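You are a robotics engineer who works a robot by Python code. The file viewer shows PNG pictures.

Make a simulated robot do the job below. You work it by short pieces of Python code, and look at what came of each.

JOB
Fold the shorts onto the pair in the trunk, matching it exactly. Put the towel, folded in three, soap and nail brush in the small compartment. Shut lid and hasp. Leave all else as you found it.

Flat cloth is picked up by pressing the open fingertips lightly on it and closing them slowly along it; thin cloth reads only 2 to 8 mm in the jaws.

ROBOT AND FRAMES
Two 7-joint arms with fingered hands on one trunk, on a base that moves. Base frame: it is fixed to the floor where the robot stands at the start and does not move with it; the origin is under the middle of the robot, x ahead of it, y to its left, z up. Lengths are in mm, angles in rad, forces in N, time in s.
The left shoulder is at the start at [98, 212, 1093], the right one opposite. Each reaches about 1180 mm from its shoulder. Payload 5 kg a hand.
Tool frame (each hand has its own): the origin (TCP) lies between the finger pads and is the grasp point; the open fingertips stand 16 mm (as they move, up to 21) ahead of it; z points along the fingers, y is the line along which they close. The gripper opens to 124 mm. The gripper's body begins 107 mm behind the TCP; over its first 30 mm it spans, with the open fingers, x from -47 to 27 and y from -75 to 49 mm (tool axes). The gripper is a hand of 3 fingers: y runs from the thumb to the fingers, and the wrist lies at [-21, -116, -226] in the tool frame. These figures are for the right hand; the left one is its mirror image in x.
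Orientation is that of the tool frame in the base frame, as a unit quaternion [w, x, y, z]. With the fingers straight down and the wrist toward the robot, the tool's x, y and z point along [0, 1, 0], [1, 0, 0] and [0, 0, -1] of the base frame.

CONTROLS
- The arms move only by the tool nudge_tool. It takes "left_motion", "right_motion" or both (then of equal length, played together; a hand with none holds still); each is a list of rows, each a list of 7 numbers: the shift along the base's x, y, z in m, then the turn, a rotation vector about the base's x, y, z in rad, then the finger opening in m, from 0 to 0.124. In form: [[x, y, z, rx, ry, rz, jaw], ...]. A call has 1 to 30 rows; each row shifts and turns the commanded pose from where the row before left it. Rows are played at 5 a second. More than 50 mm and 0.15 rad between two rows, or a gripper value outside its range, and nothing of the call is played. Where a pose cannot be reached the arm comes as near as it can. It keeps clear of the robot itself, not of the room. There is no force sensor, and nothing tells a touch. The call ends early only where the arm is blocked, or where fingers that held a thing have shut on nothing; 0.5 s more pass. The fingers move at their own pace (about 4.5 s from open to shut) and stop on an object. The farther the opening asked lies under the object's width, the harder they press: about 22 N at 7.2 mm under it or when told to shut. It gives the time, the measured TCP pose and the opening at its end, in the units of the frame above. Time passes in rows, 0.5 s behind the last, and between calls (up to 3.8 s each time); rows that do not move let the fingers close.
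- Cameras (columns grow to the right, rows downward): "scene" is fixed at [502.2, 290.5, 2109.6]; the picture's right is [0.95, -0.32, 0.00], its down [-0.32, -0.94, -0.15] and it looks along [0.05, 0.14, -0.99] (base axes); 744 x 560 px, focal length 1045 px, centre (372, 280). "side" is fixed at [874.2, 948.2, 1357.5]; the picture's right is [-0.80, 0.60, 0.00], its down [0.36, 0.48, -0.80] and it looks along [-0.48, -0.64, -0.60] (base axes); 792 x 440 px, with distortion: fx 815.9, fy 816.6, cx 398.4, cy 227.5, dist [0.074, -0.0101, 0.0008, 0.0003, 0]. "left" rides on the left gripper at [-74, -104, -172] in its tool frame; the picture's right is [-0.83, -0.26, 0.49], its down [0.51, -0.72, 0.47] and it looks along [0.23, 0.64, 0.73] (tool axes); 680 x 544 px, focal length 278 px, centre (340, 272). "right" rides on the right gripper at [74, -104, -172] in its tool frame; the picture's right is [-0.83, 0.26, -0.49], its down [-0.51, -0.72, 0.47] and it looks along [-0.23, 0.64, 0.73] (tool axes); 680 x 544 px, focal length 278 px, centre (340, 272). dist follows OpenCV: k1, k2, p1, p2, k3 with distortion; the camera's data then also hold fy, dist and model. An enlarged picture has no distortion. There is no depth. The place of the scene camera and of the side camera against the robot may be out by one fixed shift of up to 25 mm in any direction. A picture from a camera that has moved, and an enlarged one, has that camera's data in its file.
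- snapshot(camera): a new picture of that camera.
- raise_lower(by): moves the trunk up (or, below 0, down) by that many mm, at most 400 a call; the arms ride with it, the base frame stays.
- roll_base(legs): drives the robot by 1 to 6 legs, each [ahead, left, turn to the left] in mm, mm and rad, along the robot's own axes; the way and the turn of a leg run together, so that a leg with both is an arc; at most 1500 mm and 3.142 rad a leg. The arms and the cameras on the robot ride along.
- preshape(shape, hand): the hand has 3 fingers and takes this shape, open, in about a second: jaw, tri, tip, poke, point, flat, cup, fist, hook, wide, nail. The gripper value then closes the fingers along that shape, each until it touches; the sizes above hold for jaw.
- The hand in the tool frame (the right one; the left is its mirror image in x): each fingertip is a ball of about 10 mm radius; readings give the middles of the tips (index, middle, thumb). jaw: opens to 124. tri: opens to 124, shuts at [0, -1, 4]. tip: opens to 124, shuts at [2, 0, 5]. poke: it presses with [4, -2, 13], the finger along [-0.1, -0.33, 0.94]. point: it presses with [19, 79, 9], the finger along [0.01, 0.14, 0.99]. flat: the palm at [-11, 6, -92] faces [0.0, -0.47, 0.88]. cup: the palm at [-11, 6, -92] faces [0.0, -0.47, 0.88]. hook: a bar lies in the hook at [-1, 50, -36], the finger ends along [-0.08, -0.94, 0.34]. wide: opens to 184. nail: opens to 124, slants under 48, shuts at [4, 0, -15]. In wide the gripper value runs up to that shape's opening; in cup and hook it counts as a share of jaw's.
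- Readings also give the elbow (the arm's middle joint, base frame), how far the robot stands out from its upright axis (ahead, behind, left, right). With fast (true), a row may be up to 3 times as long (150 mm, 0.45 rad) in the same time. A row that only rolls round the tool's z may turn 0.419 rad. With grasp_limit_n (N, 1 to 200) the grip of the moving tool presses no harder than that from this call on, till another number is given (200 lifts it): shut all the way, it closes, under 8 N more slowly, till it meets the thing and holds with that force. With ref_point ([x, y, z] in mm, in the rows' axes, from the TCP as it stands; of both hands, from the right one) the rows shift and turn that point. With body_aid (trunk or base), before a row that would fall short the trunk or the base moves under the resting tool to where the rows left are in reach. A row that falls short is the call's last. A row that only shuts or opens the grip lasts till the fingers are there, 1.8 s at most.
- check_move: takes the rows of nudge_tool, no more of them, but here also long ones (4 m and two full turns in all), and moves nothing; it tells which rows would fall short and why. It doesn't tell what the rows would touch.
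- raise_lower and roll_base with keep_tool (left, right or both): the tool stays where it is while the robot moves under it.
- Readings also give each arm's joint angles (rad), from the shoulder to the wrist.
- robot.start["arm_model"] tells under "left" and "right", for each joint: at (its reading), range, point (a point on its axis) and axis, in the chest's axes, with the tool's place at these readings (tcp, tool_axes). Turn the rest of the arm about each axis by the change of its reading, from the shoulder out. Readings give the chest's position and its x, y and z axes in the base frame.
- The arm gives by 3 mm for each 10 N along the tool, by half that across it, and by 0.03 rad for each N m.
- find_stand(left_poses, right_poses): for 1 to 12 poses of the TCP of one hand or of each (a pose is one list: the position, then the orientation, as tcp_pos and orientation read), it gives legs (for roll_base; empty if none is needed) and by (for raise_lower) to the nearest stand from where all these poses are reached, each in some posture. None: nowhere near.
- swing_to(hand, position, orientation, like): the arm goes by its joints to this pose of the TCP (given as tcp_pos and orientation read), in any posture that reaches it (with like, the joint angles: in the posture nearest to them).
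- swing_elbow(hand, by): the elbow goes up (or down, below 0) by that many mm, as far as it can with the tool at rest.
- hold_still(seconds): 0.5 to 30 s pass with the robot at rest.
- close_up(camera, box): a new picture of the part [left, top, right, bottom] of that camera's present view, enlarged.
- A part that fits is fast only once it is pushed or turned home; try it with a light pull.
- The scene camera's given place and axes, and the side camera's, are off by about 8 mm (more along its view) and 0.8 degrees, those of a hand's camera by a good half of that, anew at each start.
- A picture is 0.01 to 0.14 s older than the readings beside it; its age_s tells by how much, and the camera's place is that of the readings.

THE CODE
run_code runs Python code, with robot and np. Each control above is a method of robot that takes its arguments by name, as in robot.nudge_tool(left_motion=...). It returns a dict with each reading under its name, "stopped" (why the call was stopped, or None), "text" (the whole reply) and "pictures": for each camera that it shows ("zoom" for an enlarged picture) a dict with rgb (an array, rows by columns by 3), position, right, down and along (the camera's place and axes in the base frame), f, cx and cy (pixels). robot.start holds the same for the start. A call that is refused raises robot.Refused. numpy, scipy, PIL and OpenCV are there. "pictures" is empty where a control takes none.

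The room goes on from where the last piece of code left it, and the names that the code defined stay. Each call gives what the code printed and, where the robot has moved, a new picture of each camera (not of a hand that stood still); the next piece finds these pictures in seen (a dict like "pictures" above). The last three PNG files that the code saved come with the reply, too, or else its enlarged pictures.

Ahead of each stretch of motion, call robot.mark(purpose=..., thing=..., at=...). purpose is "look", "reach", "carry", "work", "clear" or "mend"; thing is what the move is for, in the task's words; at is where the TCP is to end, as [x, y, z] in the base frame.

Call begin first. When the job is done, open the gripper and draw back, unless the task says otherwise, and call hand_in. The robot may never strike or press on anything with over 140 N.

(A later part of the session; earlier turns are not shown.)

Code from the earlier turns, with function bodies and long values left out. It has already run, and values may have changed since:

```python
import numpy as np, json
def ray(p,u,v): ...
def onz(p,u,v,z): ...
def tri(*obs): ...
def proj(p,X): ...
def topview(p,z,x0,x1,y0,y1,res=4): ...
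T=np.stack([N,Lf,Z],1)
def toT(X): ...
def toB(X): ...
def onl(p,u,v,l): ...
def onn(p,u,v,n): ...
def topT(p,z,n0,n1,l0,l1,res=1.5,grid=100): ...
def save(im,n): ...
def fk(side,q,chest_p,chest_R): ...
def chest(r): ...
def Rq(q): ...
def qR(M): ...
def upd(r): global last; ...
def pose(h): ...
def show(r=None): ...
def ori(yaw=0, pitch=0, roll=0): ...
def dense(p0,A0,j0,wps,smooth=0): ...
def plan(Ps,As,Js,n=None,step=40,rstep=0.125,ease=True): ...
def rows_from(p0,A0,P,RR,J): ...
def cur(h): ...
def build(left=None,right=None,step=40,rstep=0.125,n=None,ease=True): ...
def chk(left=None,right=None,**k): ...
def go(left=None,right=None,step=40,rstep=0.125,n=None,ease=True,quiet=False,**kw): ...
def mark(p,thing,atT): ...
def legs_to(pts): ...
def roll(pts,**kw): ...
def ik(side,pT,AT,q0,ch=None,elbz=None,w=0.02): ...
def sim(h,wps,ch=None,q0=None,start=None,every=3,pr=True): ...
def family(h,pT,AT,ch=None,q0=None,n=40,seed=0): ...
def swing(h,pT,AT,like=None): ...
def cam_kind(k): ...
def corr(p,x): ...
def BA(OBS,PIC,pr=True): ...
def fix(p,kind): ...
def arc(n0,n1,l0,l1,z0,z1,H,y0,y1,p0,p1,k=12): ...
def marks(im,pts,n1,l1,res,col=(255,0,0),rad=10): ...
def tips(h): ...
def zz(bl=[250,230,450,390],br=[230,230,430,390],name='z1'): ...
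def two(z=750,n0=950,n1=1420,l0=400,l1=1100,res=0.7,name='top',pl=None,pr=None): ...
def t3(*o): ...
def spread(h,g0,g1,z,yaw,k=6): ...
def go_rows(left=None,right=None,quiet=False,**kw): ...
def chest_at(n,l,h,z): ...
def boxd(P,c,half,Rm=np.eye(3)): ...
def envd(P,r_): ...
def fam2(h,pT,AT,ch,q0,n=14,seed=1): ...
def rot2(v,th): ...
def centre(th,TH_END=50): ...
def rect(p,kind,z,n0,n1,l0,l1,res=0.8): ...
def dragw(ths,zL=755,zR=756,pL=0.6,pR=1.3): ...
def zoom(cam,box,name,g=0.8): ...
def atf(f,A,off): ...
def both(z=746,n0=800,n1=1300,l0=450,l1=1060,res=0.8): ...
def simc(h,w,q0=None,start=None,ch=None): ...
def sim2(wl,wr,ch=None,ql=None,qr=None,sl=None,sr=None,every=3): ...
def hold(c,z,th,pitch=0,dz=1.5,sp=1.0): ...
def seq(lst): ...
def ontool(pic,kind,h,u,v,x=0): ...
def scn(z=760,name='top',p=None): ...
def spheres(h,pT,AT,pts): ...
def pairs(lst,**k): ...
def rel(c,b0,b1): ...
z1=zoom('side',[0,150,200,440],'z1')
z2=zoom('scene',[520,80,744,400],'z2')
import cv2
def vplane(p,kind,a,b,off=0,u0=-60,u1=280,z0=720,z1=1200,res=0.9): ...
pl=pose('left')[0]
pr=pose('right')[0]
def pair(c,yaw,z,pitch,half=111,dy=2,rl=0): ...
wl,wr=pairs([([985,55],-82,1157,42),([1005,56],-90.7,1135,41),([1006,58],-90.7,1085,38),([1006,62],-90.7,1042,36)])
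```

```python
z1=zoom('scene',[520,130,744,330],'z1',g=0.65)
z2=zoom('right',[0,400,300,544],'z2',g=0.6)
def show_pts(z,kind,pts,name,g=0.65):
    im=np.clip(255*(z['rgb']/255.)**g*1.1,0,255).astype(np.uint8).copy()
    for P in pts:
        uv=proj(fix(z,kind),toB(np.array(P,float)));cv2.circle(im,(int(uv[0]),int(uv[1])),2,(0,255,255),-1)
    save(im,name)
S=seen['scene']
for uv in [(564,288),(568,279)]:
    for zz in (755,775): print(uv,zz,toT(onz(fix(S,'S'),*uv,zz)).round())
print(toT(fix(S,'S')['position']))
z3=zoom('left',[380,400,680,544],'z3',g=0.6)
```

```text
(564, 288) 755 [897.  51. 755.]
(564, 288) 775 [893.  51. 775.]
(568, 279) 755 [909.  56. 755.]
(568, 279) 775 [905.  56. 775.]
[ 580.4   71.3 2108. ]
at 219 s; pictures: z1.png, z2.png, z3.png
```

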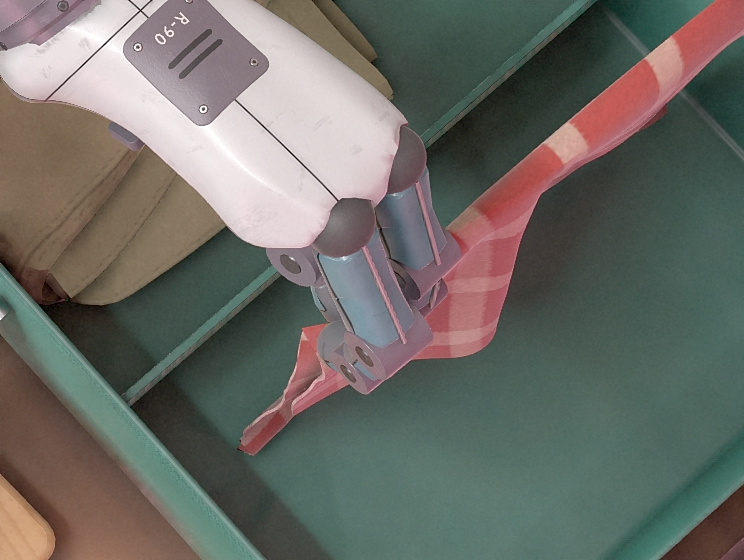

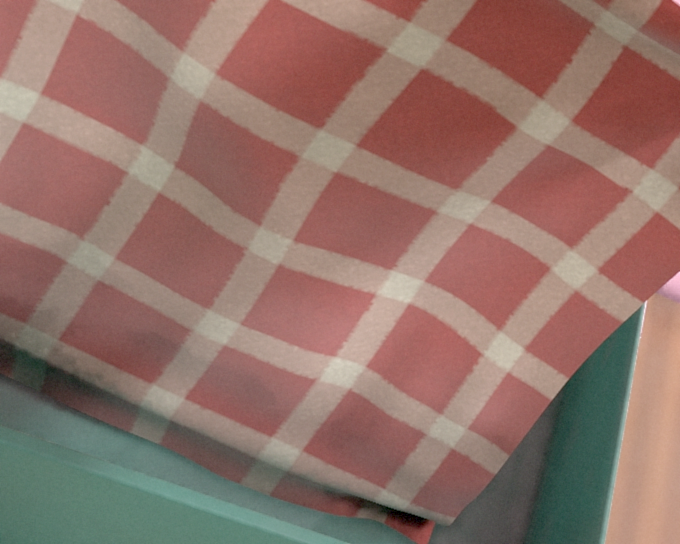

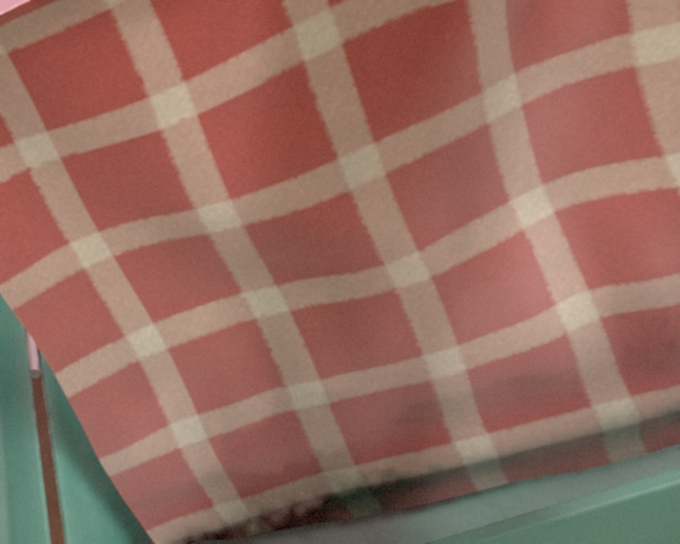

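```python
print(t3((z1,'S',240,447),(z2,'R',452,522)))
print(t3((z1,'S',252,454),(z2,'R',428,543)))
print(toT(onz(fix(z1,'S'),660,117,757)))
# stripe crossings on last stripe, seen by both hand cameras
print(t3((z2,'R',162,405),(z3,'L',615,412)))
print(t3((z2,'R',35,345),(z3,'L',475,452)))
print(t3((z2,'R',133,432),(z3,'L',615,457)))
print(t3((z2,'R',215,328),(z3,'L',575,312)))
print(t3((z2,'R',92,260),(z3,'L',445,362)))
print(toT(onz(fix(z1,'S'),133,403,822)),toT(onz(fix(z1,'S'),600,10,742)))
```

```text
(array([892.7,  49.5, 767.8]), [0.3, 0.3])
(array([897.4,  44.7, 746. ]), [3.2, 3.2])
[1152.7   32.2  757. ]
(array([1000.4,  127.5,  904.6]), [2.3, 2.3])
(array([1032.6,  125.7,  905.8]), [2.9, 2.9])
(array([1004.2,  125.9,  888.4]), [3.0, 3.0])
(array([997.9, 126.1, 934.3]), [1.0, 1.0])
(array([1028.7,  126.4,  938. ]), [2.8, 2.8])
[858.2  96.2 822. ] [1174.6   88.9  742. ]
at 219 s; pictures: none, as the robot has not moved
```

```python
print(t3((z2,'R',162,405),(z3,'L',475,452)))
print(t3((z2,'R',278,455),(z3,'L',615,412)))
print(t3((z2,'R',35,345),(z3,'L',345,485)))
print('edge',t3((z2,'R',147,437),(z3,'L',488,486)),t3((z2,'R',257,487),(z3,'L',625,454)))
print(t3((z2,'R',215,328),(z3,'L',445,362)))
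print(t3((z2,'R',268,247),(z3,'L',405,270)))
print(t3((z2,'R',328,152),(z3,'L',360,165)))
```

```text
(array([1019.9,   56.2,  783.2]), [3.1, 3.1])
(array([971.9,  63.7, 791. ]), [2.8, 2.8])
(array([1070.2,   53.2,  785.9]), [3.4, 3.4])
edge (array([1021. ,   50.6,  753.5]), [3.5, 3.5]) (array([972.8,  58.3, 759.7]), [3.4, 3.4])
(array([1014.6,   60.8,  837.8]), [2.2, 2.2])
(array([1011.4,   60.8,  882.9]), [1.3, 1.3])
(array([1008.4,   62.4,  932.2]), [0.7, 0.7])
at 219 s; pictures: none, as the robot has not moved
```

```python
mark('work','towel',[1004,-86,886])
path=[(1001,76,1038,35),(998,86,1031,34),(998,80,1026,34),(998,66,1023,33),(998,50,1019,33),(999,34,1009,32),(999,18,996,31),(1000,2,981,30),(1001,-14,965,28.5),(1001,-30,949,27),(1002,-46,932,25.5),(1003,-61,916,24),(1003,-75,900,23),(1004,-86,886,22)]
wl,wr=pairs([([n_,l_],-90.7,z_,p_) for n_,l_,z_,p_ in path])
go_rows(left=wl,right=wr)
z1=zoom('scene',[520,130,744,400],'z1',g=0.65)
Lb=robot.snapshot(camera='left')['pictures']['left'];Rb=robot.snapshot(camera='right')['pictures']['right']
save(np.hstack([np.clip(255*(rect(p,k,744,830,1200,-130,130,0.6)/255.)**0.75,0,255).astype(np.uint8) for p,k in((Lb,'L'),(Rb,'R'))]),'top')
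```

```text
t 222.0 stopped None base [430. 483.] -0.796 chest [ 429.9  485.5 1371.7] stands [940.0, 260.0, 510.0, 310.0]
  left [1113.7  -87.8  886.9] gap 5.0 y [-0.04, -0.92, 0.38] z [-0.02, -0.38, -0.93] elb [ 987.4  513.7 1110.9] q [1.06, 0.51, -1.0, 1.12, 1.56, -0.56, -0.7]
  right [895.  -84.1 887.7] gap 4.6 y [0.02, -0.93, 0.38] z [0.01, -0.38, -0.93] elb [440.9 147.2 948. ] q [0.62, 0.08, -0.7, 1.6, -0.68, -1.66, 1.26]
at 222 s; pictures: scene, right, left, side, z1.png, top.png
```

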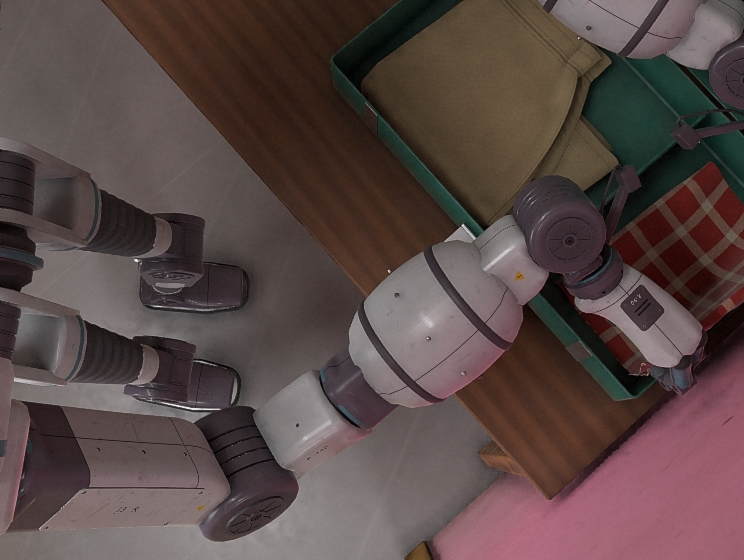

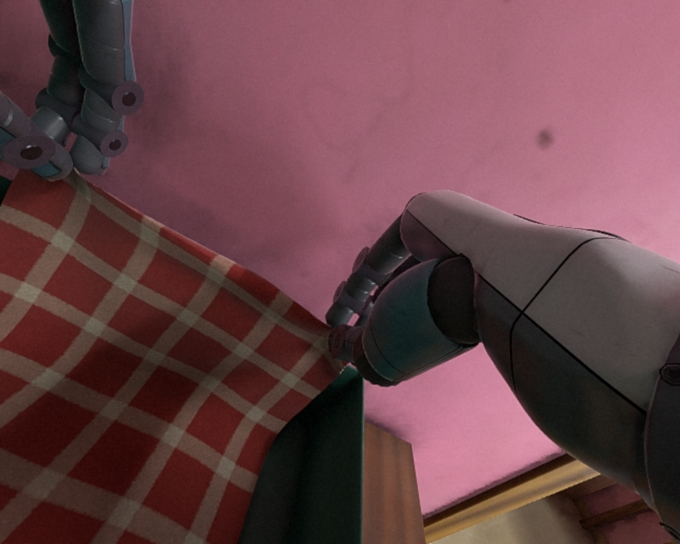

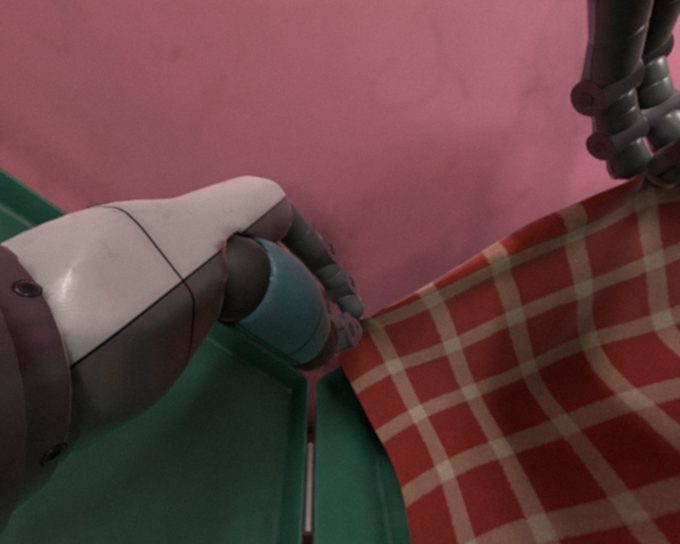

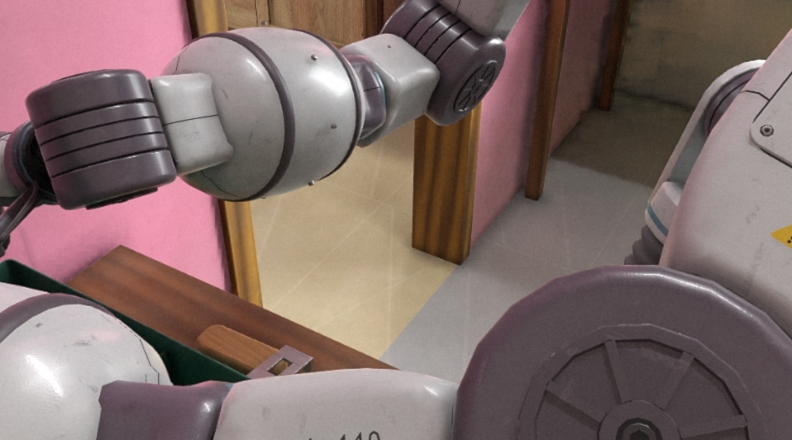

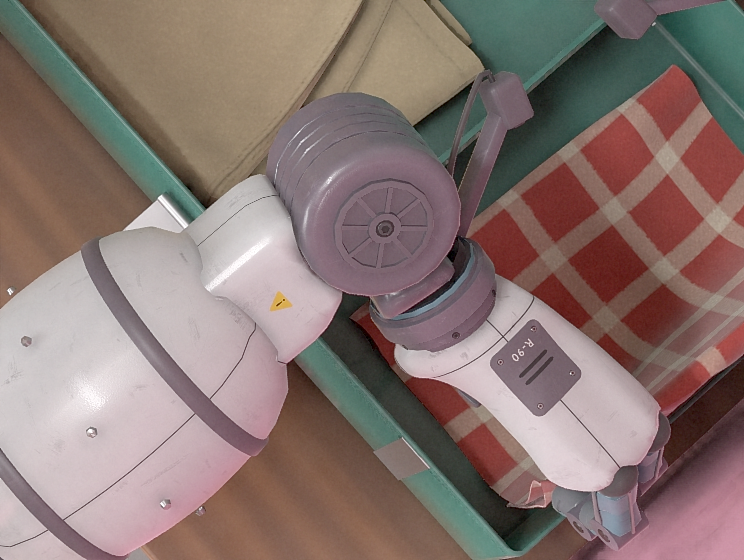

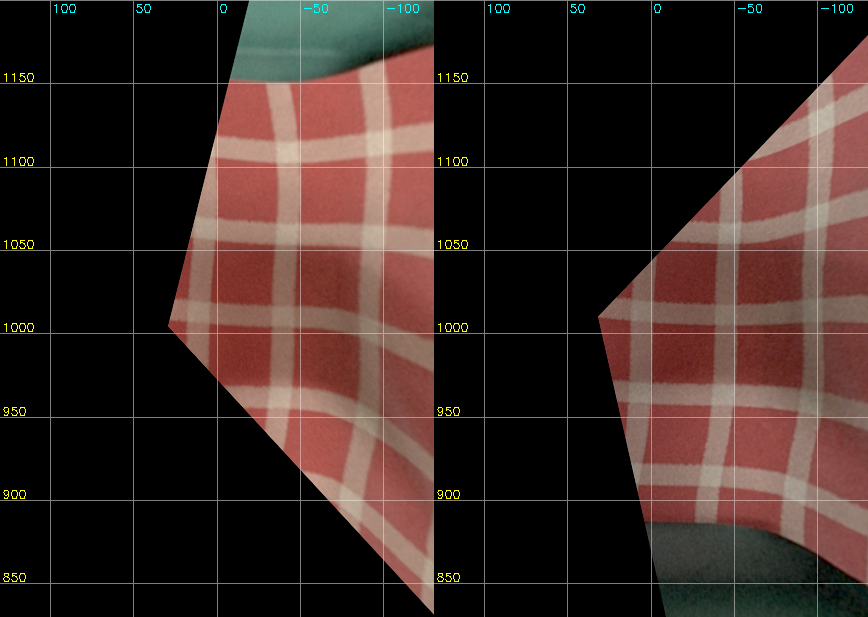

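```python
z1=zoom('scene',[590,140,744,290],'z1',g=0.65)
z4=robot.close_up(camera='scene',box=[540,130,744,400])['pictures']['zoom']
save(np.clip(255*(rect(z4,'S',745,830,1200,-130,130,0.5)/255.)**0.8,0,255).astype(np.uint8),'top')
```

```text
at 222 s; pictures: z1.png, top.png
```

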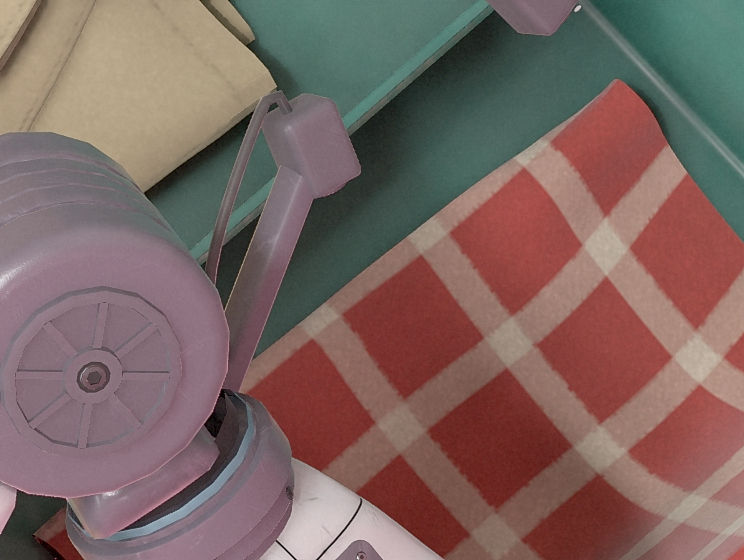

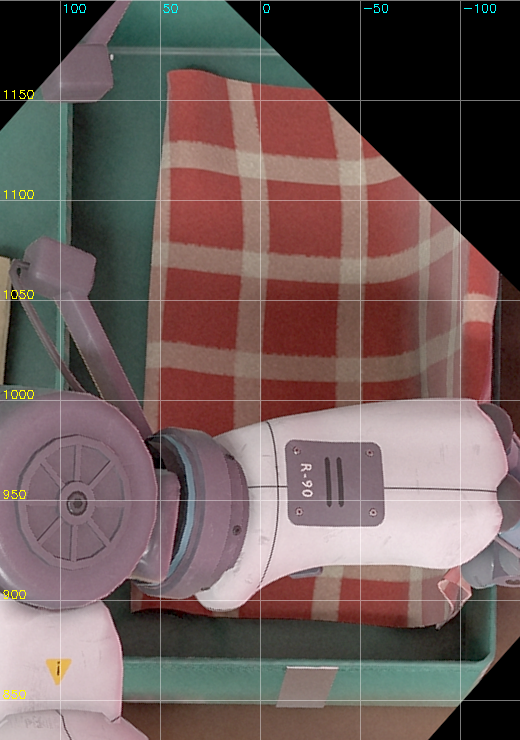

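```python
mark('mend','towel',[998,92,1050])
wl,wr=pairs([([1003,-50],-90.7,935,25),([1000,20],-90.7,1010,30),([997,70],-90.7,1046,32),([996,92],-90.7,1050,32)])
go(left=wl,right=wr,step=22)
```

```text
t 225.5 stopped None base [430. 484.] -0.796 chest [ 429.8  486.1 1371.5] stands [800.0, 260.0, 690.0, 280.0]
  left [1105.1   91.  1050.5] gap 5.0 y [-0.04, -0.85, 0.53] z [-0.03, -0.53, -0.85] elb [1018.3  733.2 1171.8] q [0.92, 0.98, -0.85, 1.73, 1.66, -0.49, -0.55]
  right [ 885.7   94.6 1051.5] gap 4.6 y [0.01, -0.85, 0.53] z [0.01, -0.53, -0.85] elb [497.6 208.9 950.2] q [0.62, -0.08, -0.92, 1.89, -1.04, -2.01, 1.03]
at 226 s; pictures: scene, right, left, side
```

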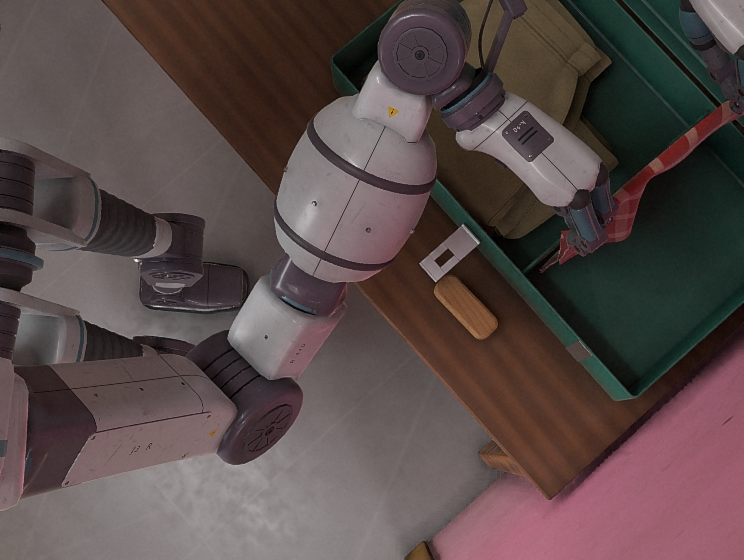

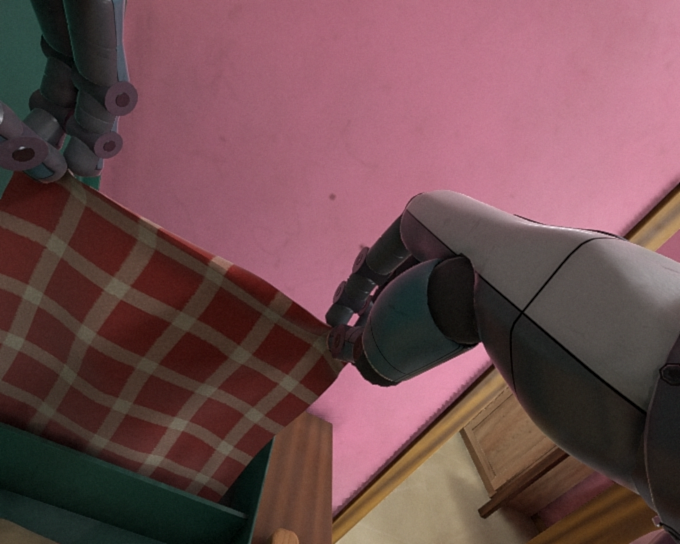

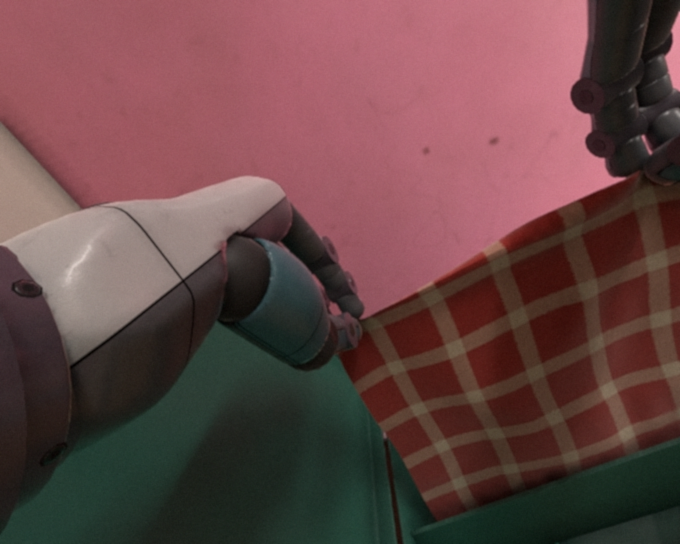

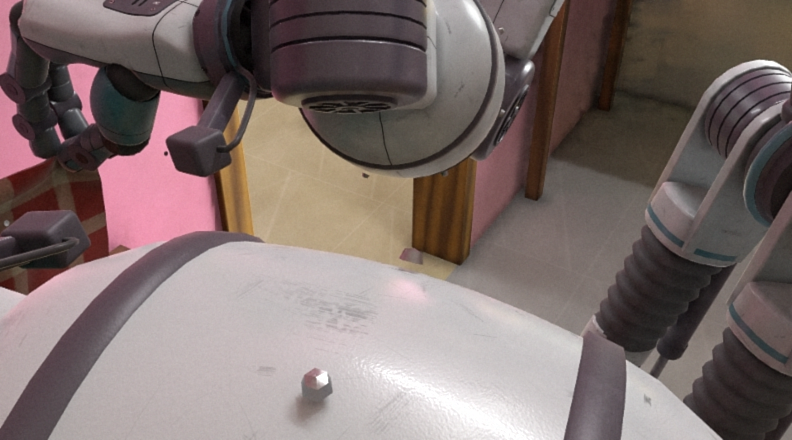

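```python
z1=zoom('scene',[500,130,724,330],'z1',g=0.65)
z2=zoom('right',[0,400,300,544],'z2',g=0.6)
```

```text
at 228 s; pictures: z1.png, z2.png
```

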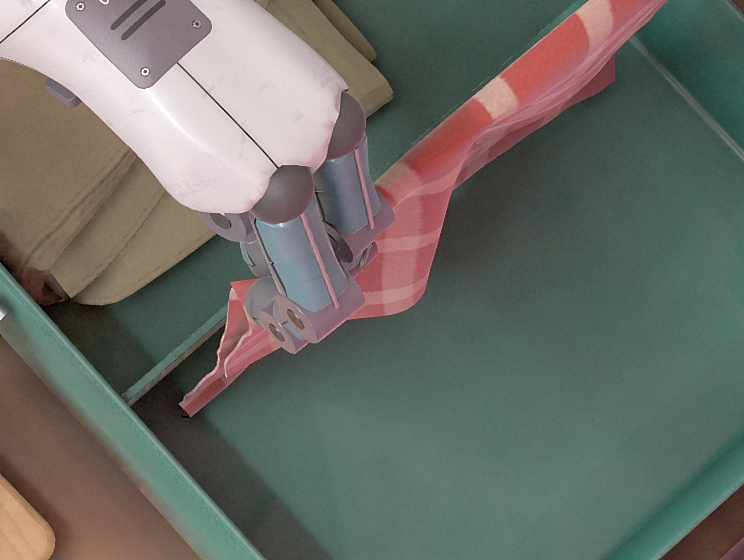

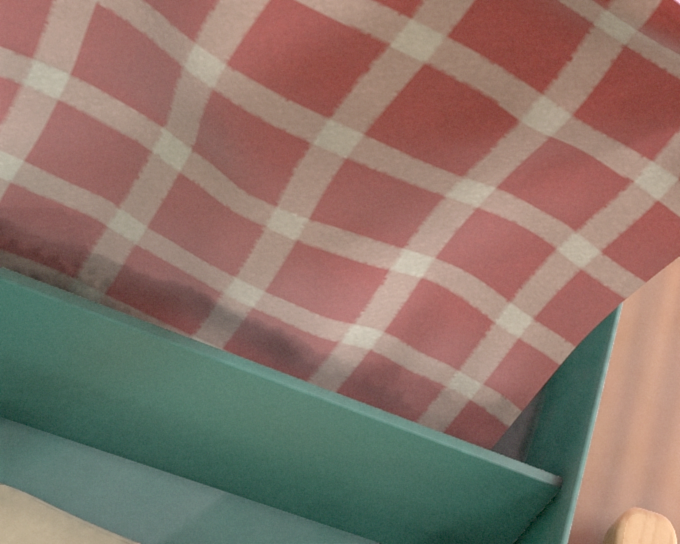

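```python
for uv,zz in [((180,403),778),((190,417),752),((612,80),762)]: print(toT(onz(fix(z1,'S'),*uv,zz)).round())
mark('work','towel',[997,25,1012])
L=[92,90,87,83,78,73,68,63,58,53,48,43,38,33,28]
Z=[1044,1040,1037,1035,1033,1031.5,1030,1028.5,1027,1025.5,1024,1022.5,1021,1019,1016.5]
wl,wr=pairs([([996,l_],-90.7,z_,32) for l_,z_ in zip(L,Z)])
go_rows(left=wl,right=wr)
z1=zoom('scene',[520,130,744,330],'z1',g=0.65)
z2=zoom('right',[0,400,300,544],'z2',g=0.6)
z3=zoom('left',[380,400,680,544],'z3',g=0.6)
```

```text
[884.  83. 778.]
[889.  75. 752.]
[1146.   60.  762.]
t 231.2 stopped None base [430. 483.] -0.796 chest [ 429.8  485.4 1371.7] stands [840.0, 260.0, 640.0, 290.0]
  left [1105.2   26.2 1017.1] gap 5.0 y [-0.04, -0.85, 0.53] z [-0.03, -0.53, -0.85] elb [1015.6  668.8 1141.9] q [0.95, 0.83, -0.88, 1.59, 1.61, -0.49, -0.57]
  right [ 886.5   30.  1018.2] gap 4.6 y [0.02, -0.85, 0.53] z [0.01, -0.53, -0.85] elb [471.6 189.6 945. ] q [0.6, -0.02, -0.83, 1.84, -0.97, -1.89, 1.09]
at 232 s; pictures: scene, right, left, side, z1.png, z2.png, z3.png
```

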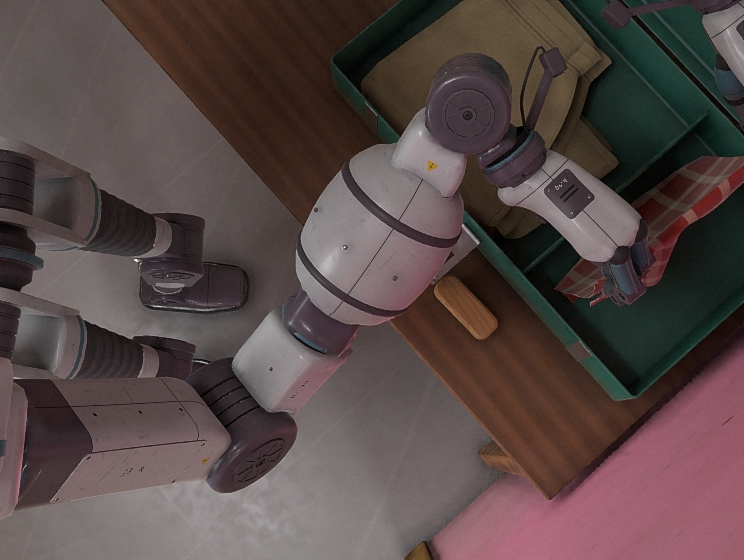

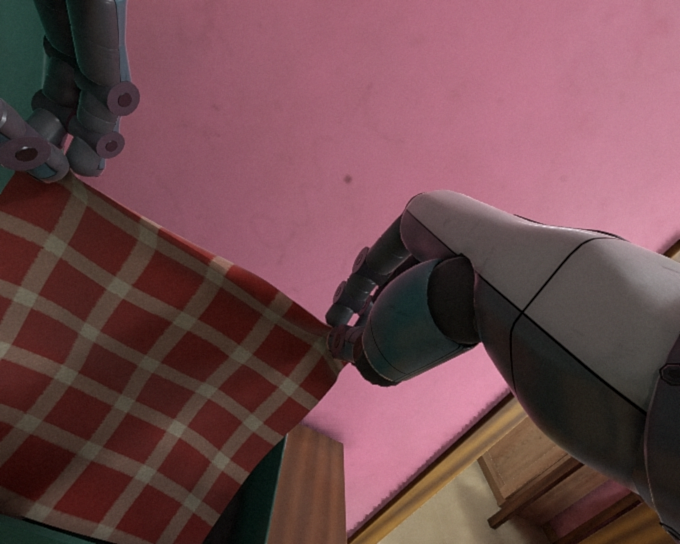

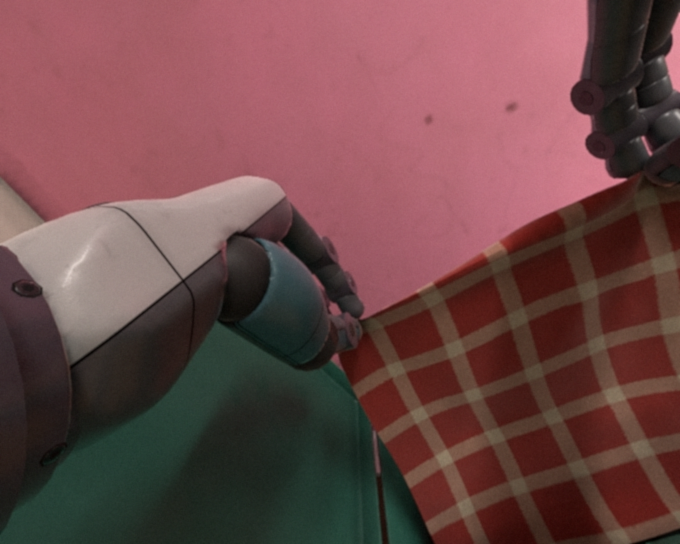

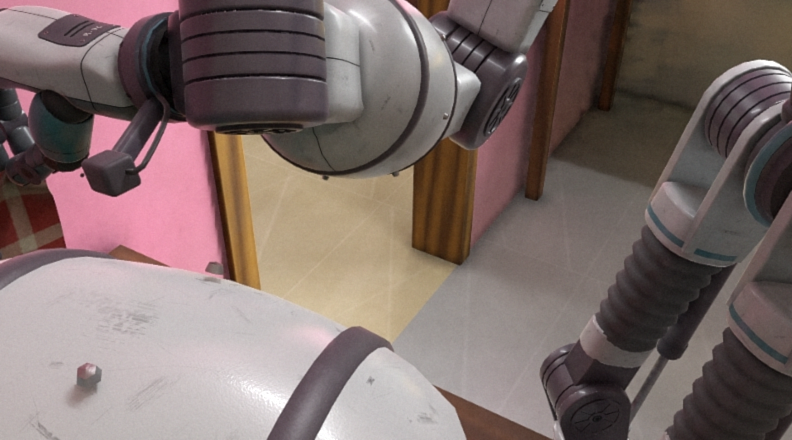

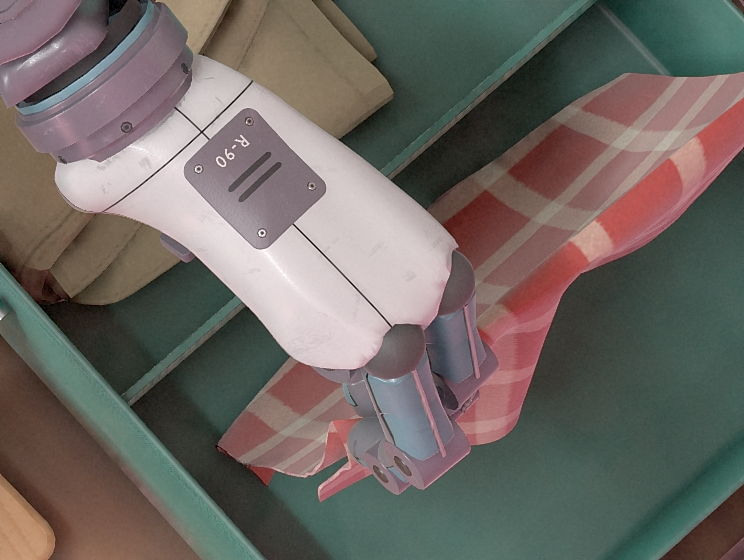

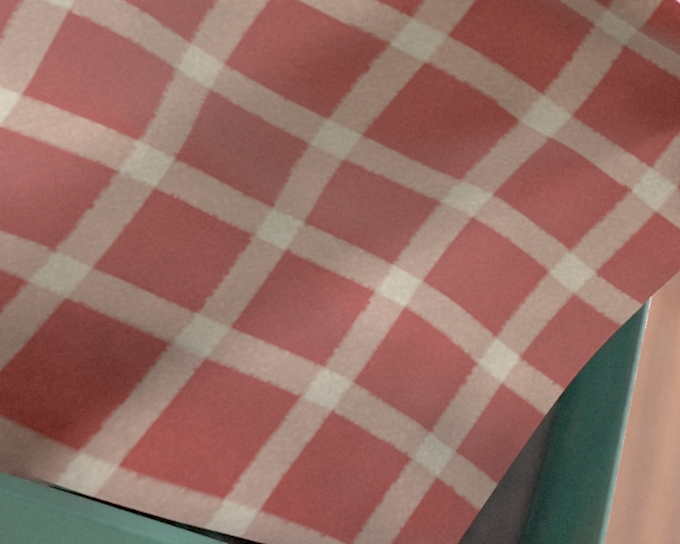

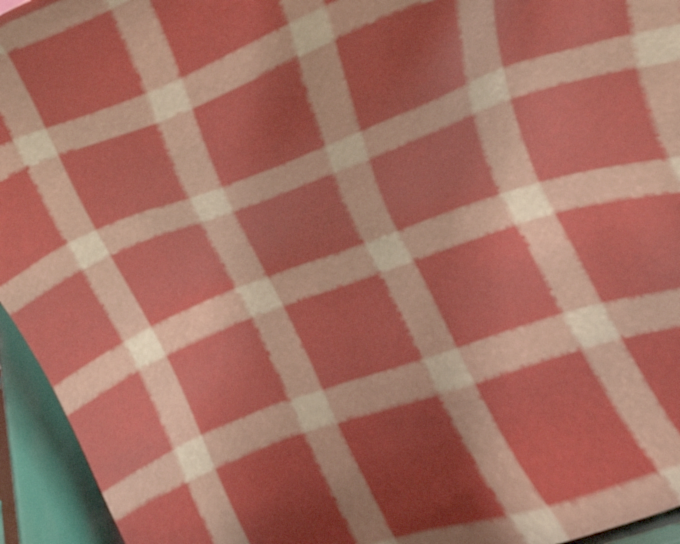

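```python
def pairs2(lst,**k):
    wl=[];wr=[]
    for n_,l_,z_,p_,dz in lst:
        a,b=pair([n_,l_],-90.7,z_,p_,**k);b[0][2]+=dz;wl.append(a);wr.append(b)
    return wl,wr
mark('mend','towel',[1003,-25,1024])
L=[24,20,16,12,8,4,0,-4,-8,-12,-16,-20,-24]
Z=[1018,1019,1020,1021,1021.7,1022.3,1022.8,1023.2,1023.5,1023.8,1024,1024,1024]
DZ=[2,4,6,8,9,9,9,9,9,9,9,9,9]
wl,wr=pairs2([(996+min(8,i),l_,z_,32,d_) for i,(l_,z_,d_) in enumerate(zip(L,Z,DZ))])
go_rows(left=wl,right=wr)
z1=zoom('scene',[520,150,744,350],'z1',g=0.65)
z2=zoom('right',[0,400,300,544],'z2',g=0.6)
z3=zoom('left',[380,400,680,544],'z3',g=0.6)
```

```text
t 235.2 stopped None base [430. 483.] -0.796 chest [ 429.7  486.2 1372. ] stands [890.0, 260.0, 610.0, 290.0]
  left [1113.   -26.1 1024.4] gap 5.0 y [-0.04, -0.85, 0.53] z [-0.03, -0.53, -0.85] elb [1017.2  613.9 1141. ] q [1.03, 0.73, -0.91, 1.47, 1.59, -0.52, -0.58]
  right [ 894.3  -21.8 1034.5] gap 4.6 y [0.02, -0.85, 0.53] z [0.01, -0.53, -0.85] elb [479.5 166.5 956.1] q [0.65, 0.0, -0.75, 1.81, -0.92, -1.84, 1.06]
at 236 s; pictures: scene, right, left, side, z1.png, z2.png, z3.png
```

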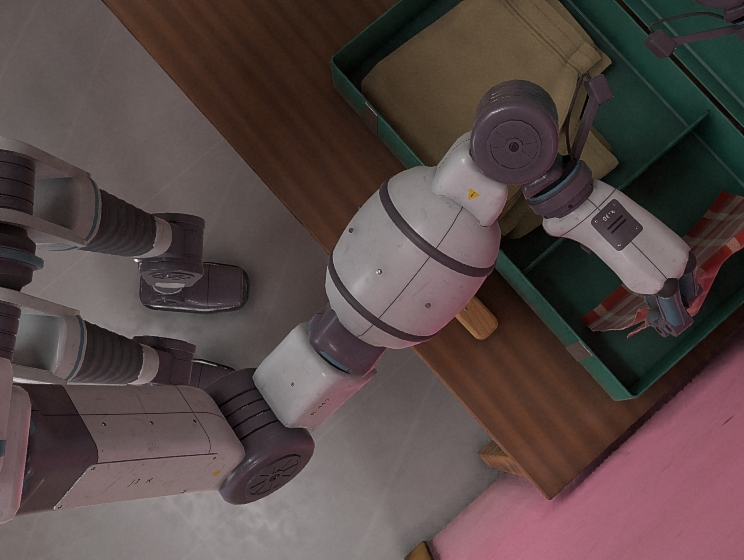

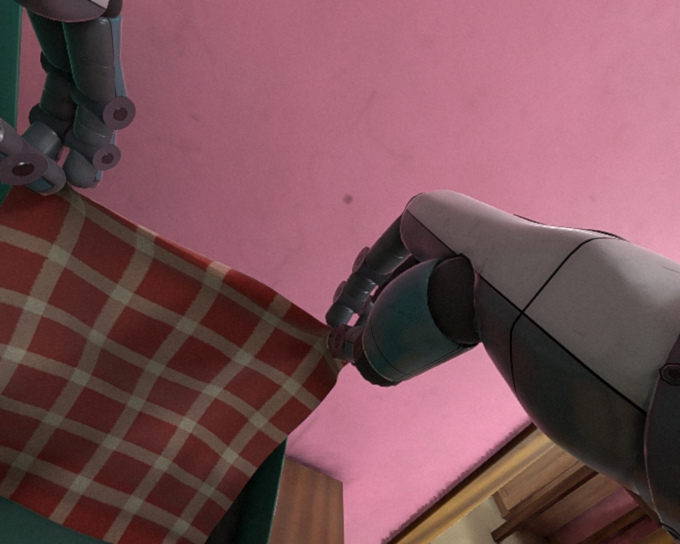

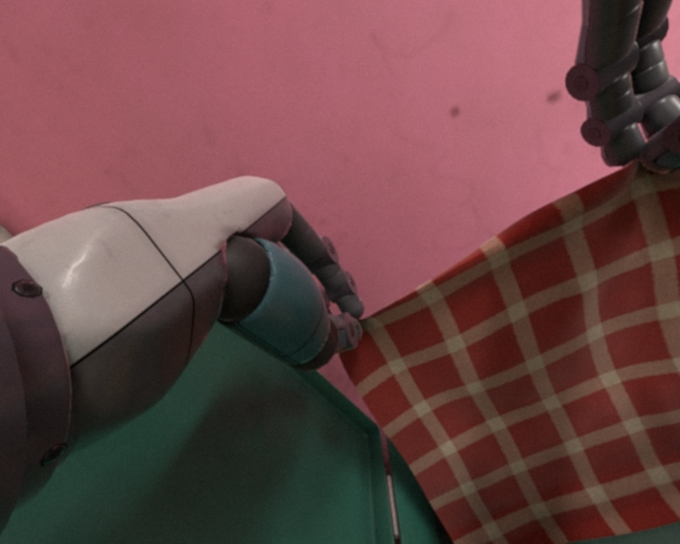

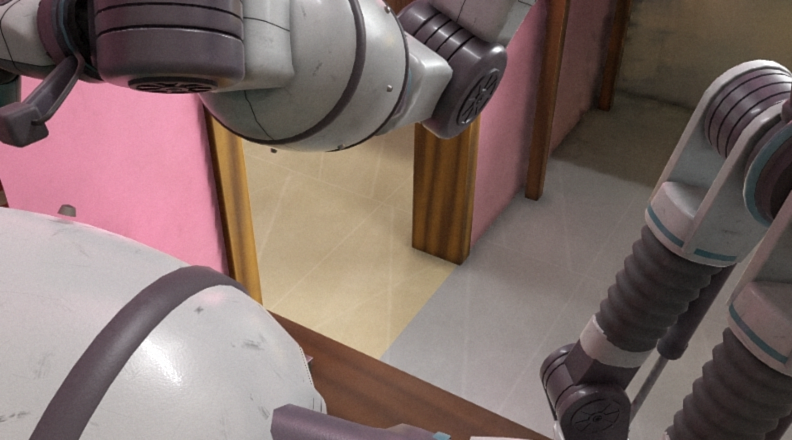

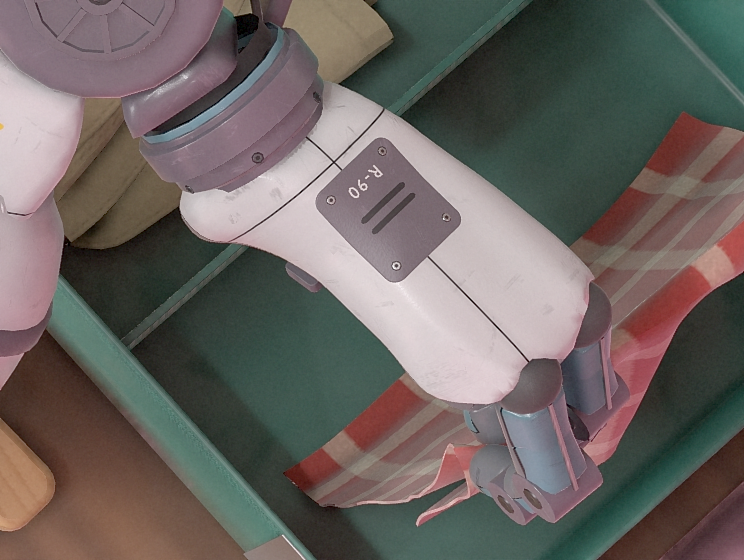

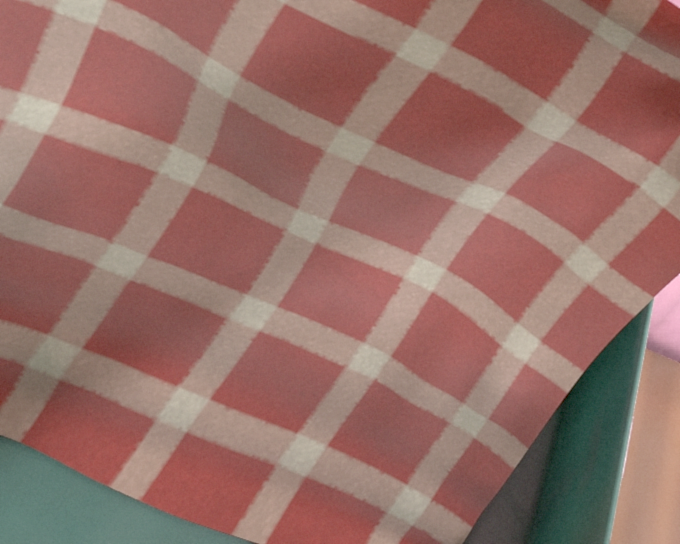

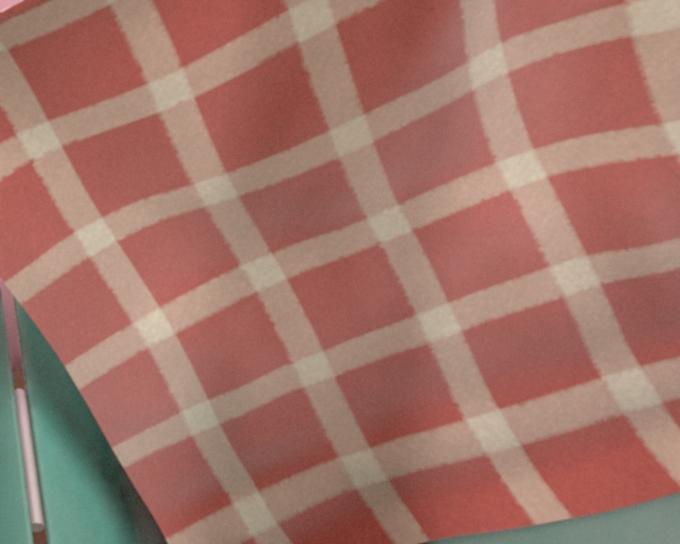

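```python
for uv,zz in [((283,473),744),((683,112),744)]: print(toT(onz(fix(z1,'S'),*uv,zz)).round())
print(t3((z2,'R',125,490),(z3,'L',550,518)),t3((z2,'R',180,410),(z3,'L',493,432)))
mark('work','towel',[1004,62,1006])
L=[-24,-22,-16,-8,0,8,16,24,32,40,48,55,60]
Z=[1018,1012,1008,1006,1005,1005,1005,1005,1005,1005,1005,1005,1005]
wl,wr=pairs2([(1004,l_,z_,32,9) for l_,z_ in zip(L,Z)])
go_rows(left=wl,right=wr)
z1=zoom('scene',[520,130,744,330],'z1',g=0.65)
z2=zoom('right',[0,400,300,544],'z2',g=0.6)
```

```text
[887.   7. 744.]
[1149.    7.  744.]
(array([1010.5,    6.7,  754.4]), [3.6, 3.6]) (array([1010.1,  -10.2,  776.7]), [3.2, 3.2])
t 238.9 stopped None base [430. 483.] -0.796 chest [ 430.1  486.3 1371.6] stands [820.0, 260.0, 660.0, 290.0]
  left [1112.9   59.3 1005.5] gap 5.0 y [-0.04, -0.85, 0.53] z [-0.03, -0.53, -0.85] elb [1010.7  697.4 1139. ] q [0.89, 0.88, -0.84, 1.61, 1.68, -0.49, -0.65]
  right [ 894.1   62.2 1015.9] gap 4.6 y [0.02, -0.85, 0.53] z [0.01, -0.53, -0.85] elb [482.  185.  949.8] q [0.63, -0.02, -0.91, 1.83, -0.96, -1.97, 1.13]
at 239 s; pictures: scene, right, left, side, z1.png, z2.png
```

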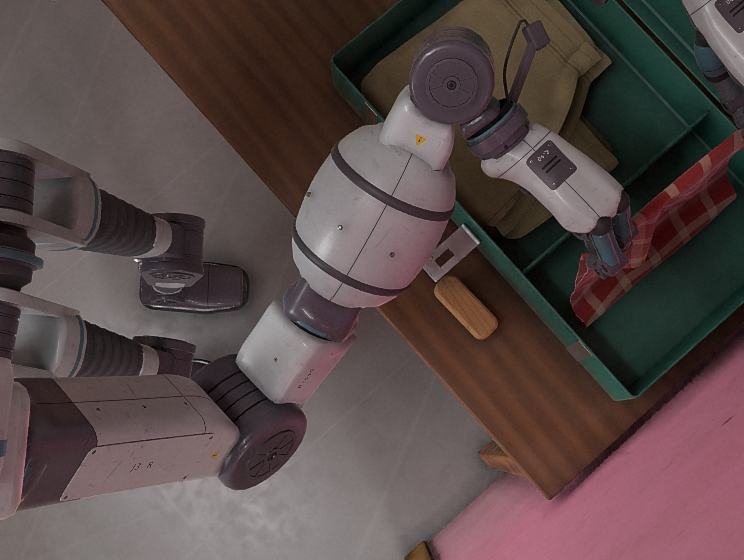

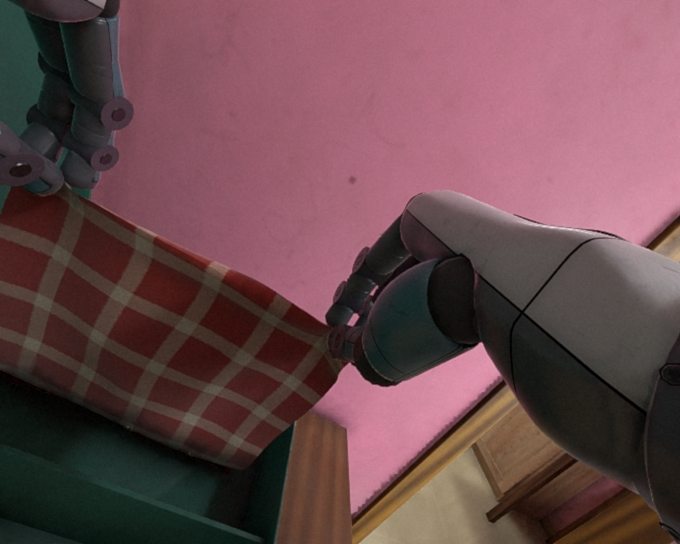

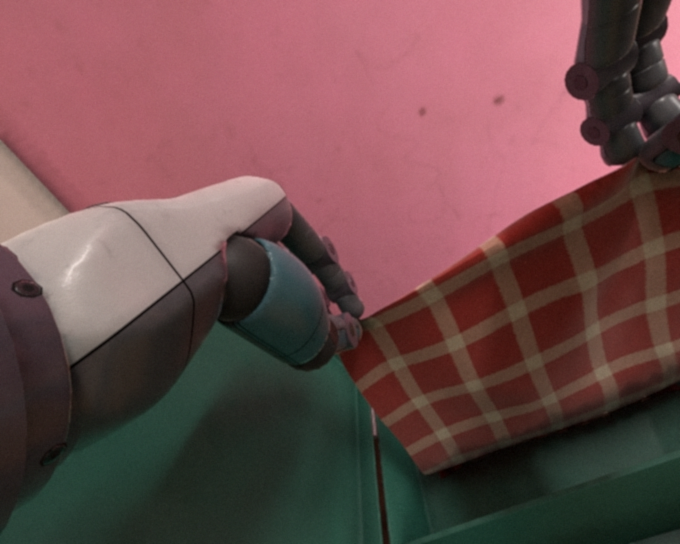

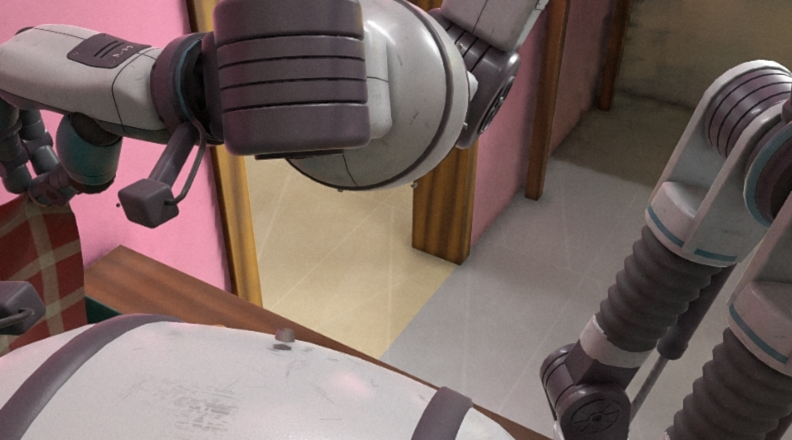

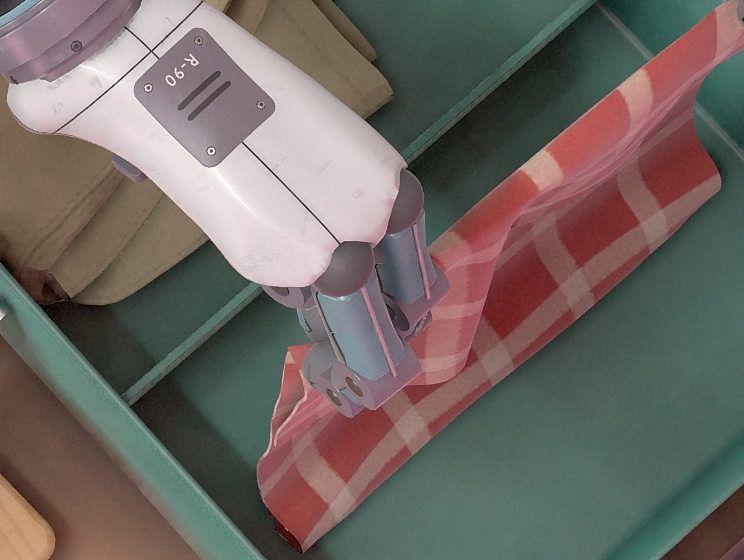

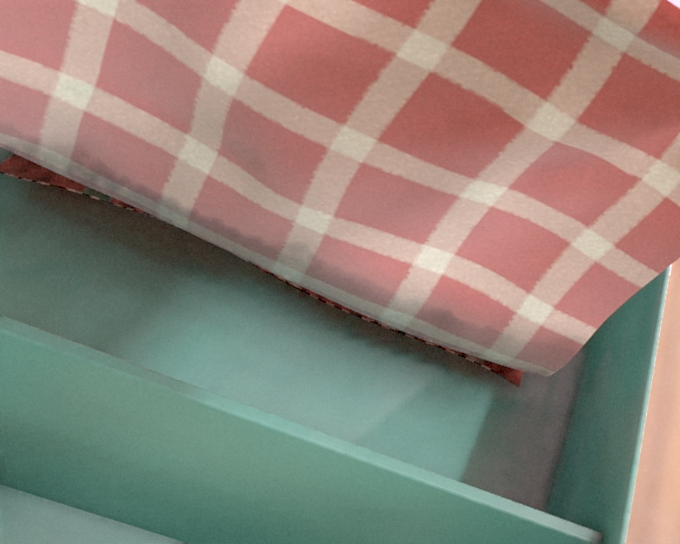

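```python
for uv,zz in [((300,553),746),((720,187),746),((275,530),744)]: print(toT(onz(fix(z1,'S'),*uv,zz)).round())
print(toT(onz(fix(z2,'R'),519,386,744)).round(),toT(onz(fix(z2,'R'),5,175,744)).round())
L=[66,73,80,87,93,98,102,104]
wl,wr=pairs2([(1004,l_,1003,32+0.5*(i+1),9) for i,l_ in enumerate(L)])
go_rows(left=wl,right=wr)
z1=zoom('scene',[500,130,724,330],'z1',g=0.65)
```

```text
[885.  -6. 746.]
[1155.  -12.  746.]
[884.   9. 744.]
[882.   9. 744.] [1138.    3.  744.]
t 241.6 stopped None base [430. 483.] -0.796 chest [ 429.9  485.7 1371.7] stands [790.0, 260.0, 680.0, 290.0]
  left [1113.   102.4 1003.8] gap 5.0 y [-0.04, -0.81, 0.59] z [-0.03, -0.58, -0.81] elb [ 994.1  743.4 1132.9] q [0.76, 0.94, -0.74, 1.67, 1.85, -0.45, -0.84]
  right [ 893.5  106.2 1013.3] gap 4.6 y [0.01, -0.81, 0.59] z [0.01, -0.59, -0.81] elb [485.9 199.6 948. ] q [0.62, -0.04, -1.01, 1.81, -1.05, -2.01, 1.16]
at 242 s; pictures: scene, right, left, side, z1.png
```

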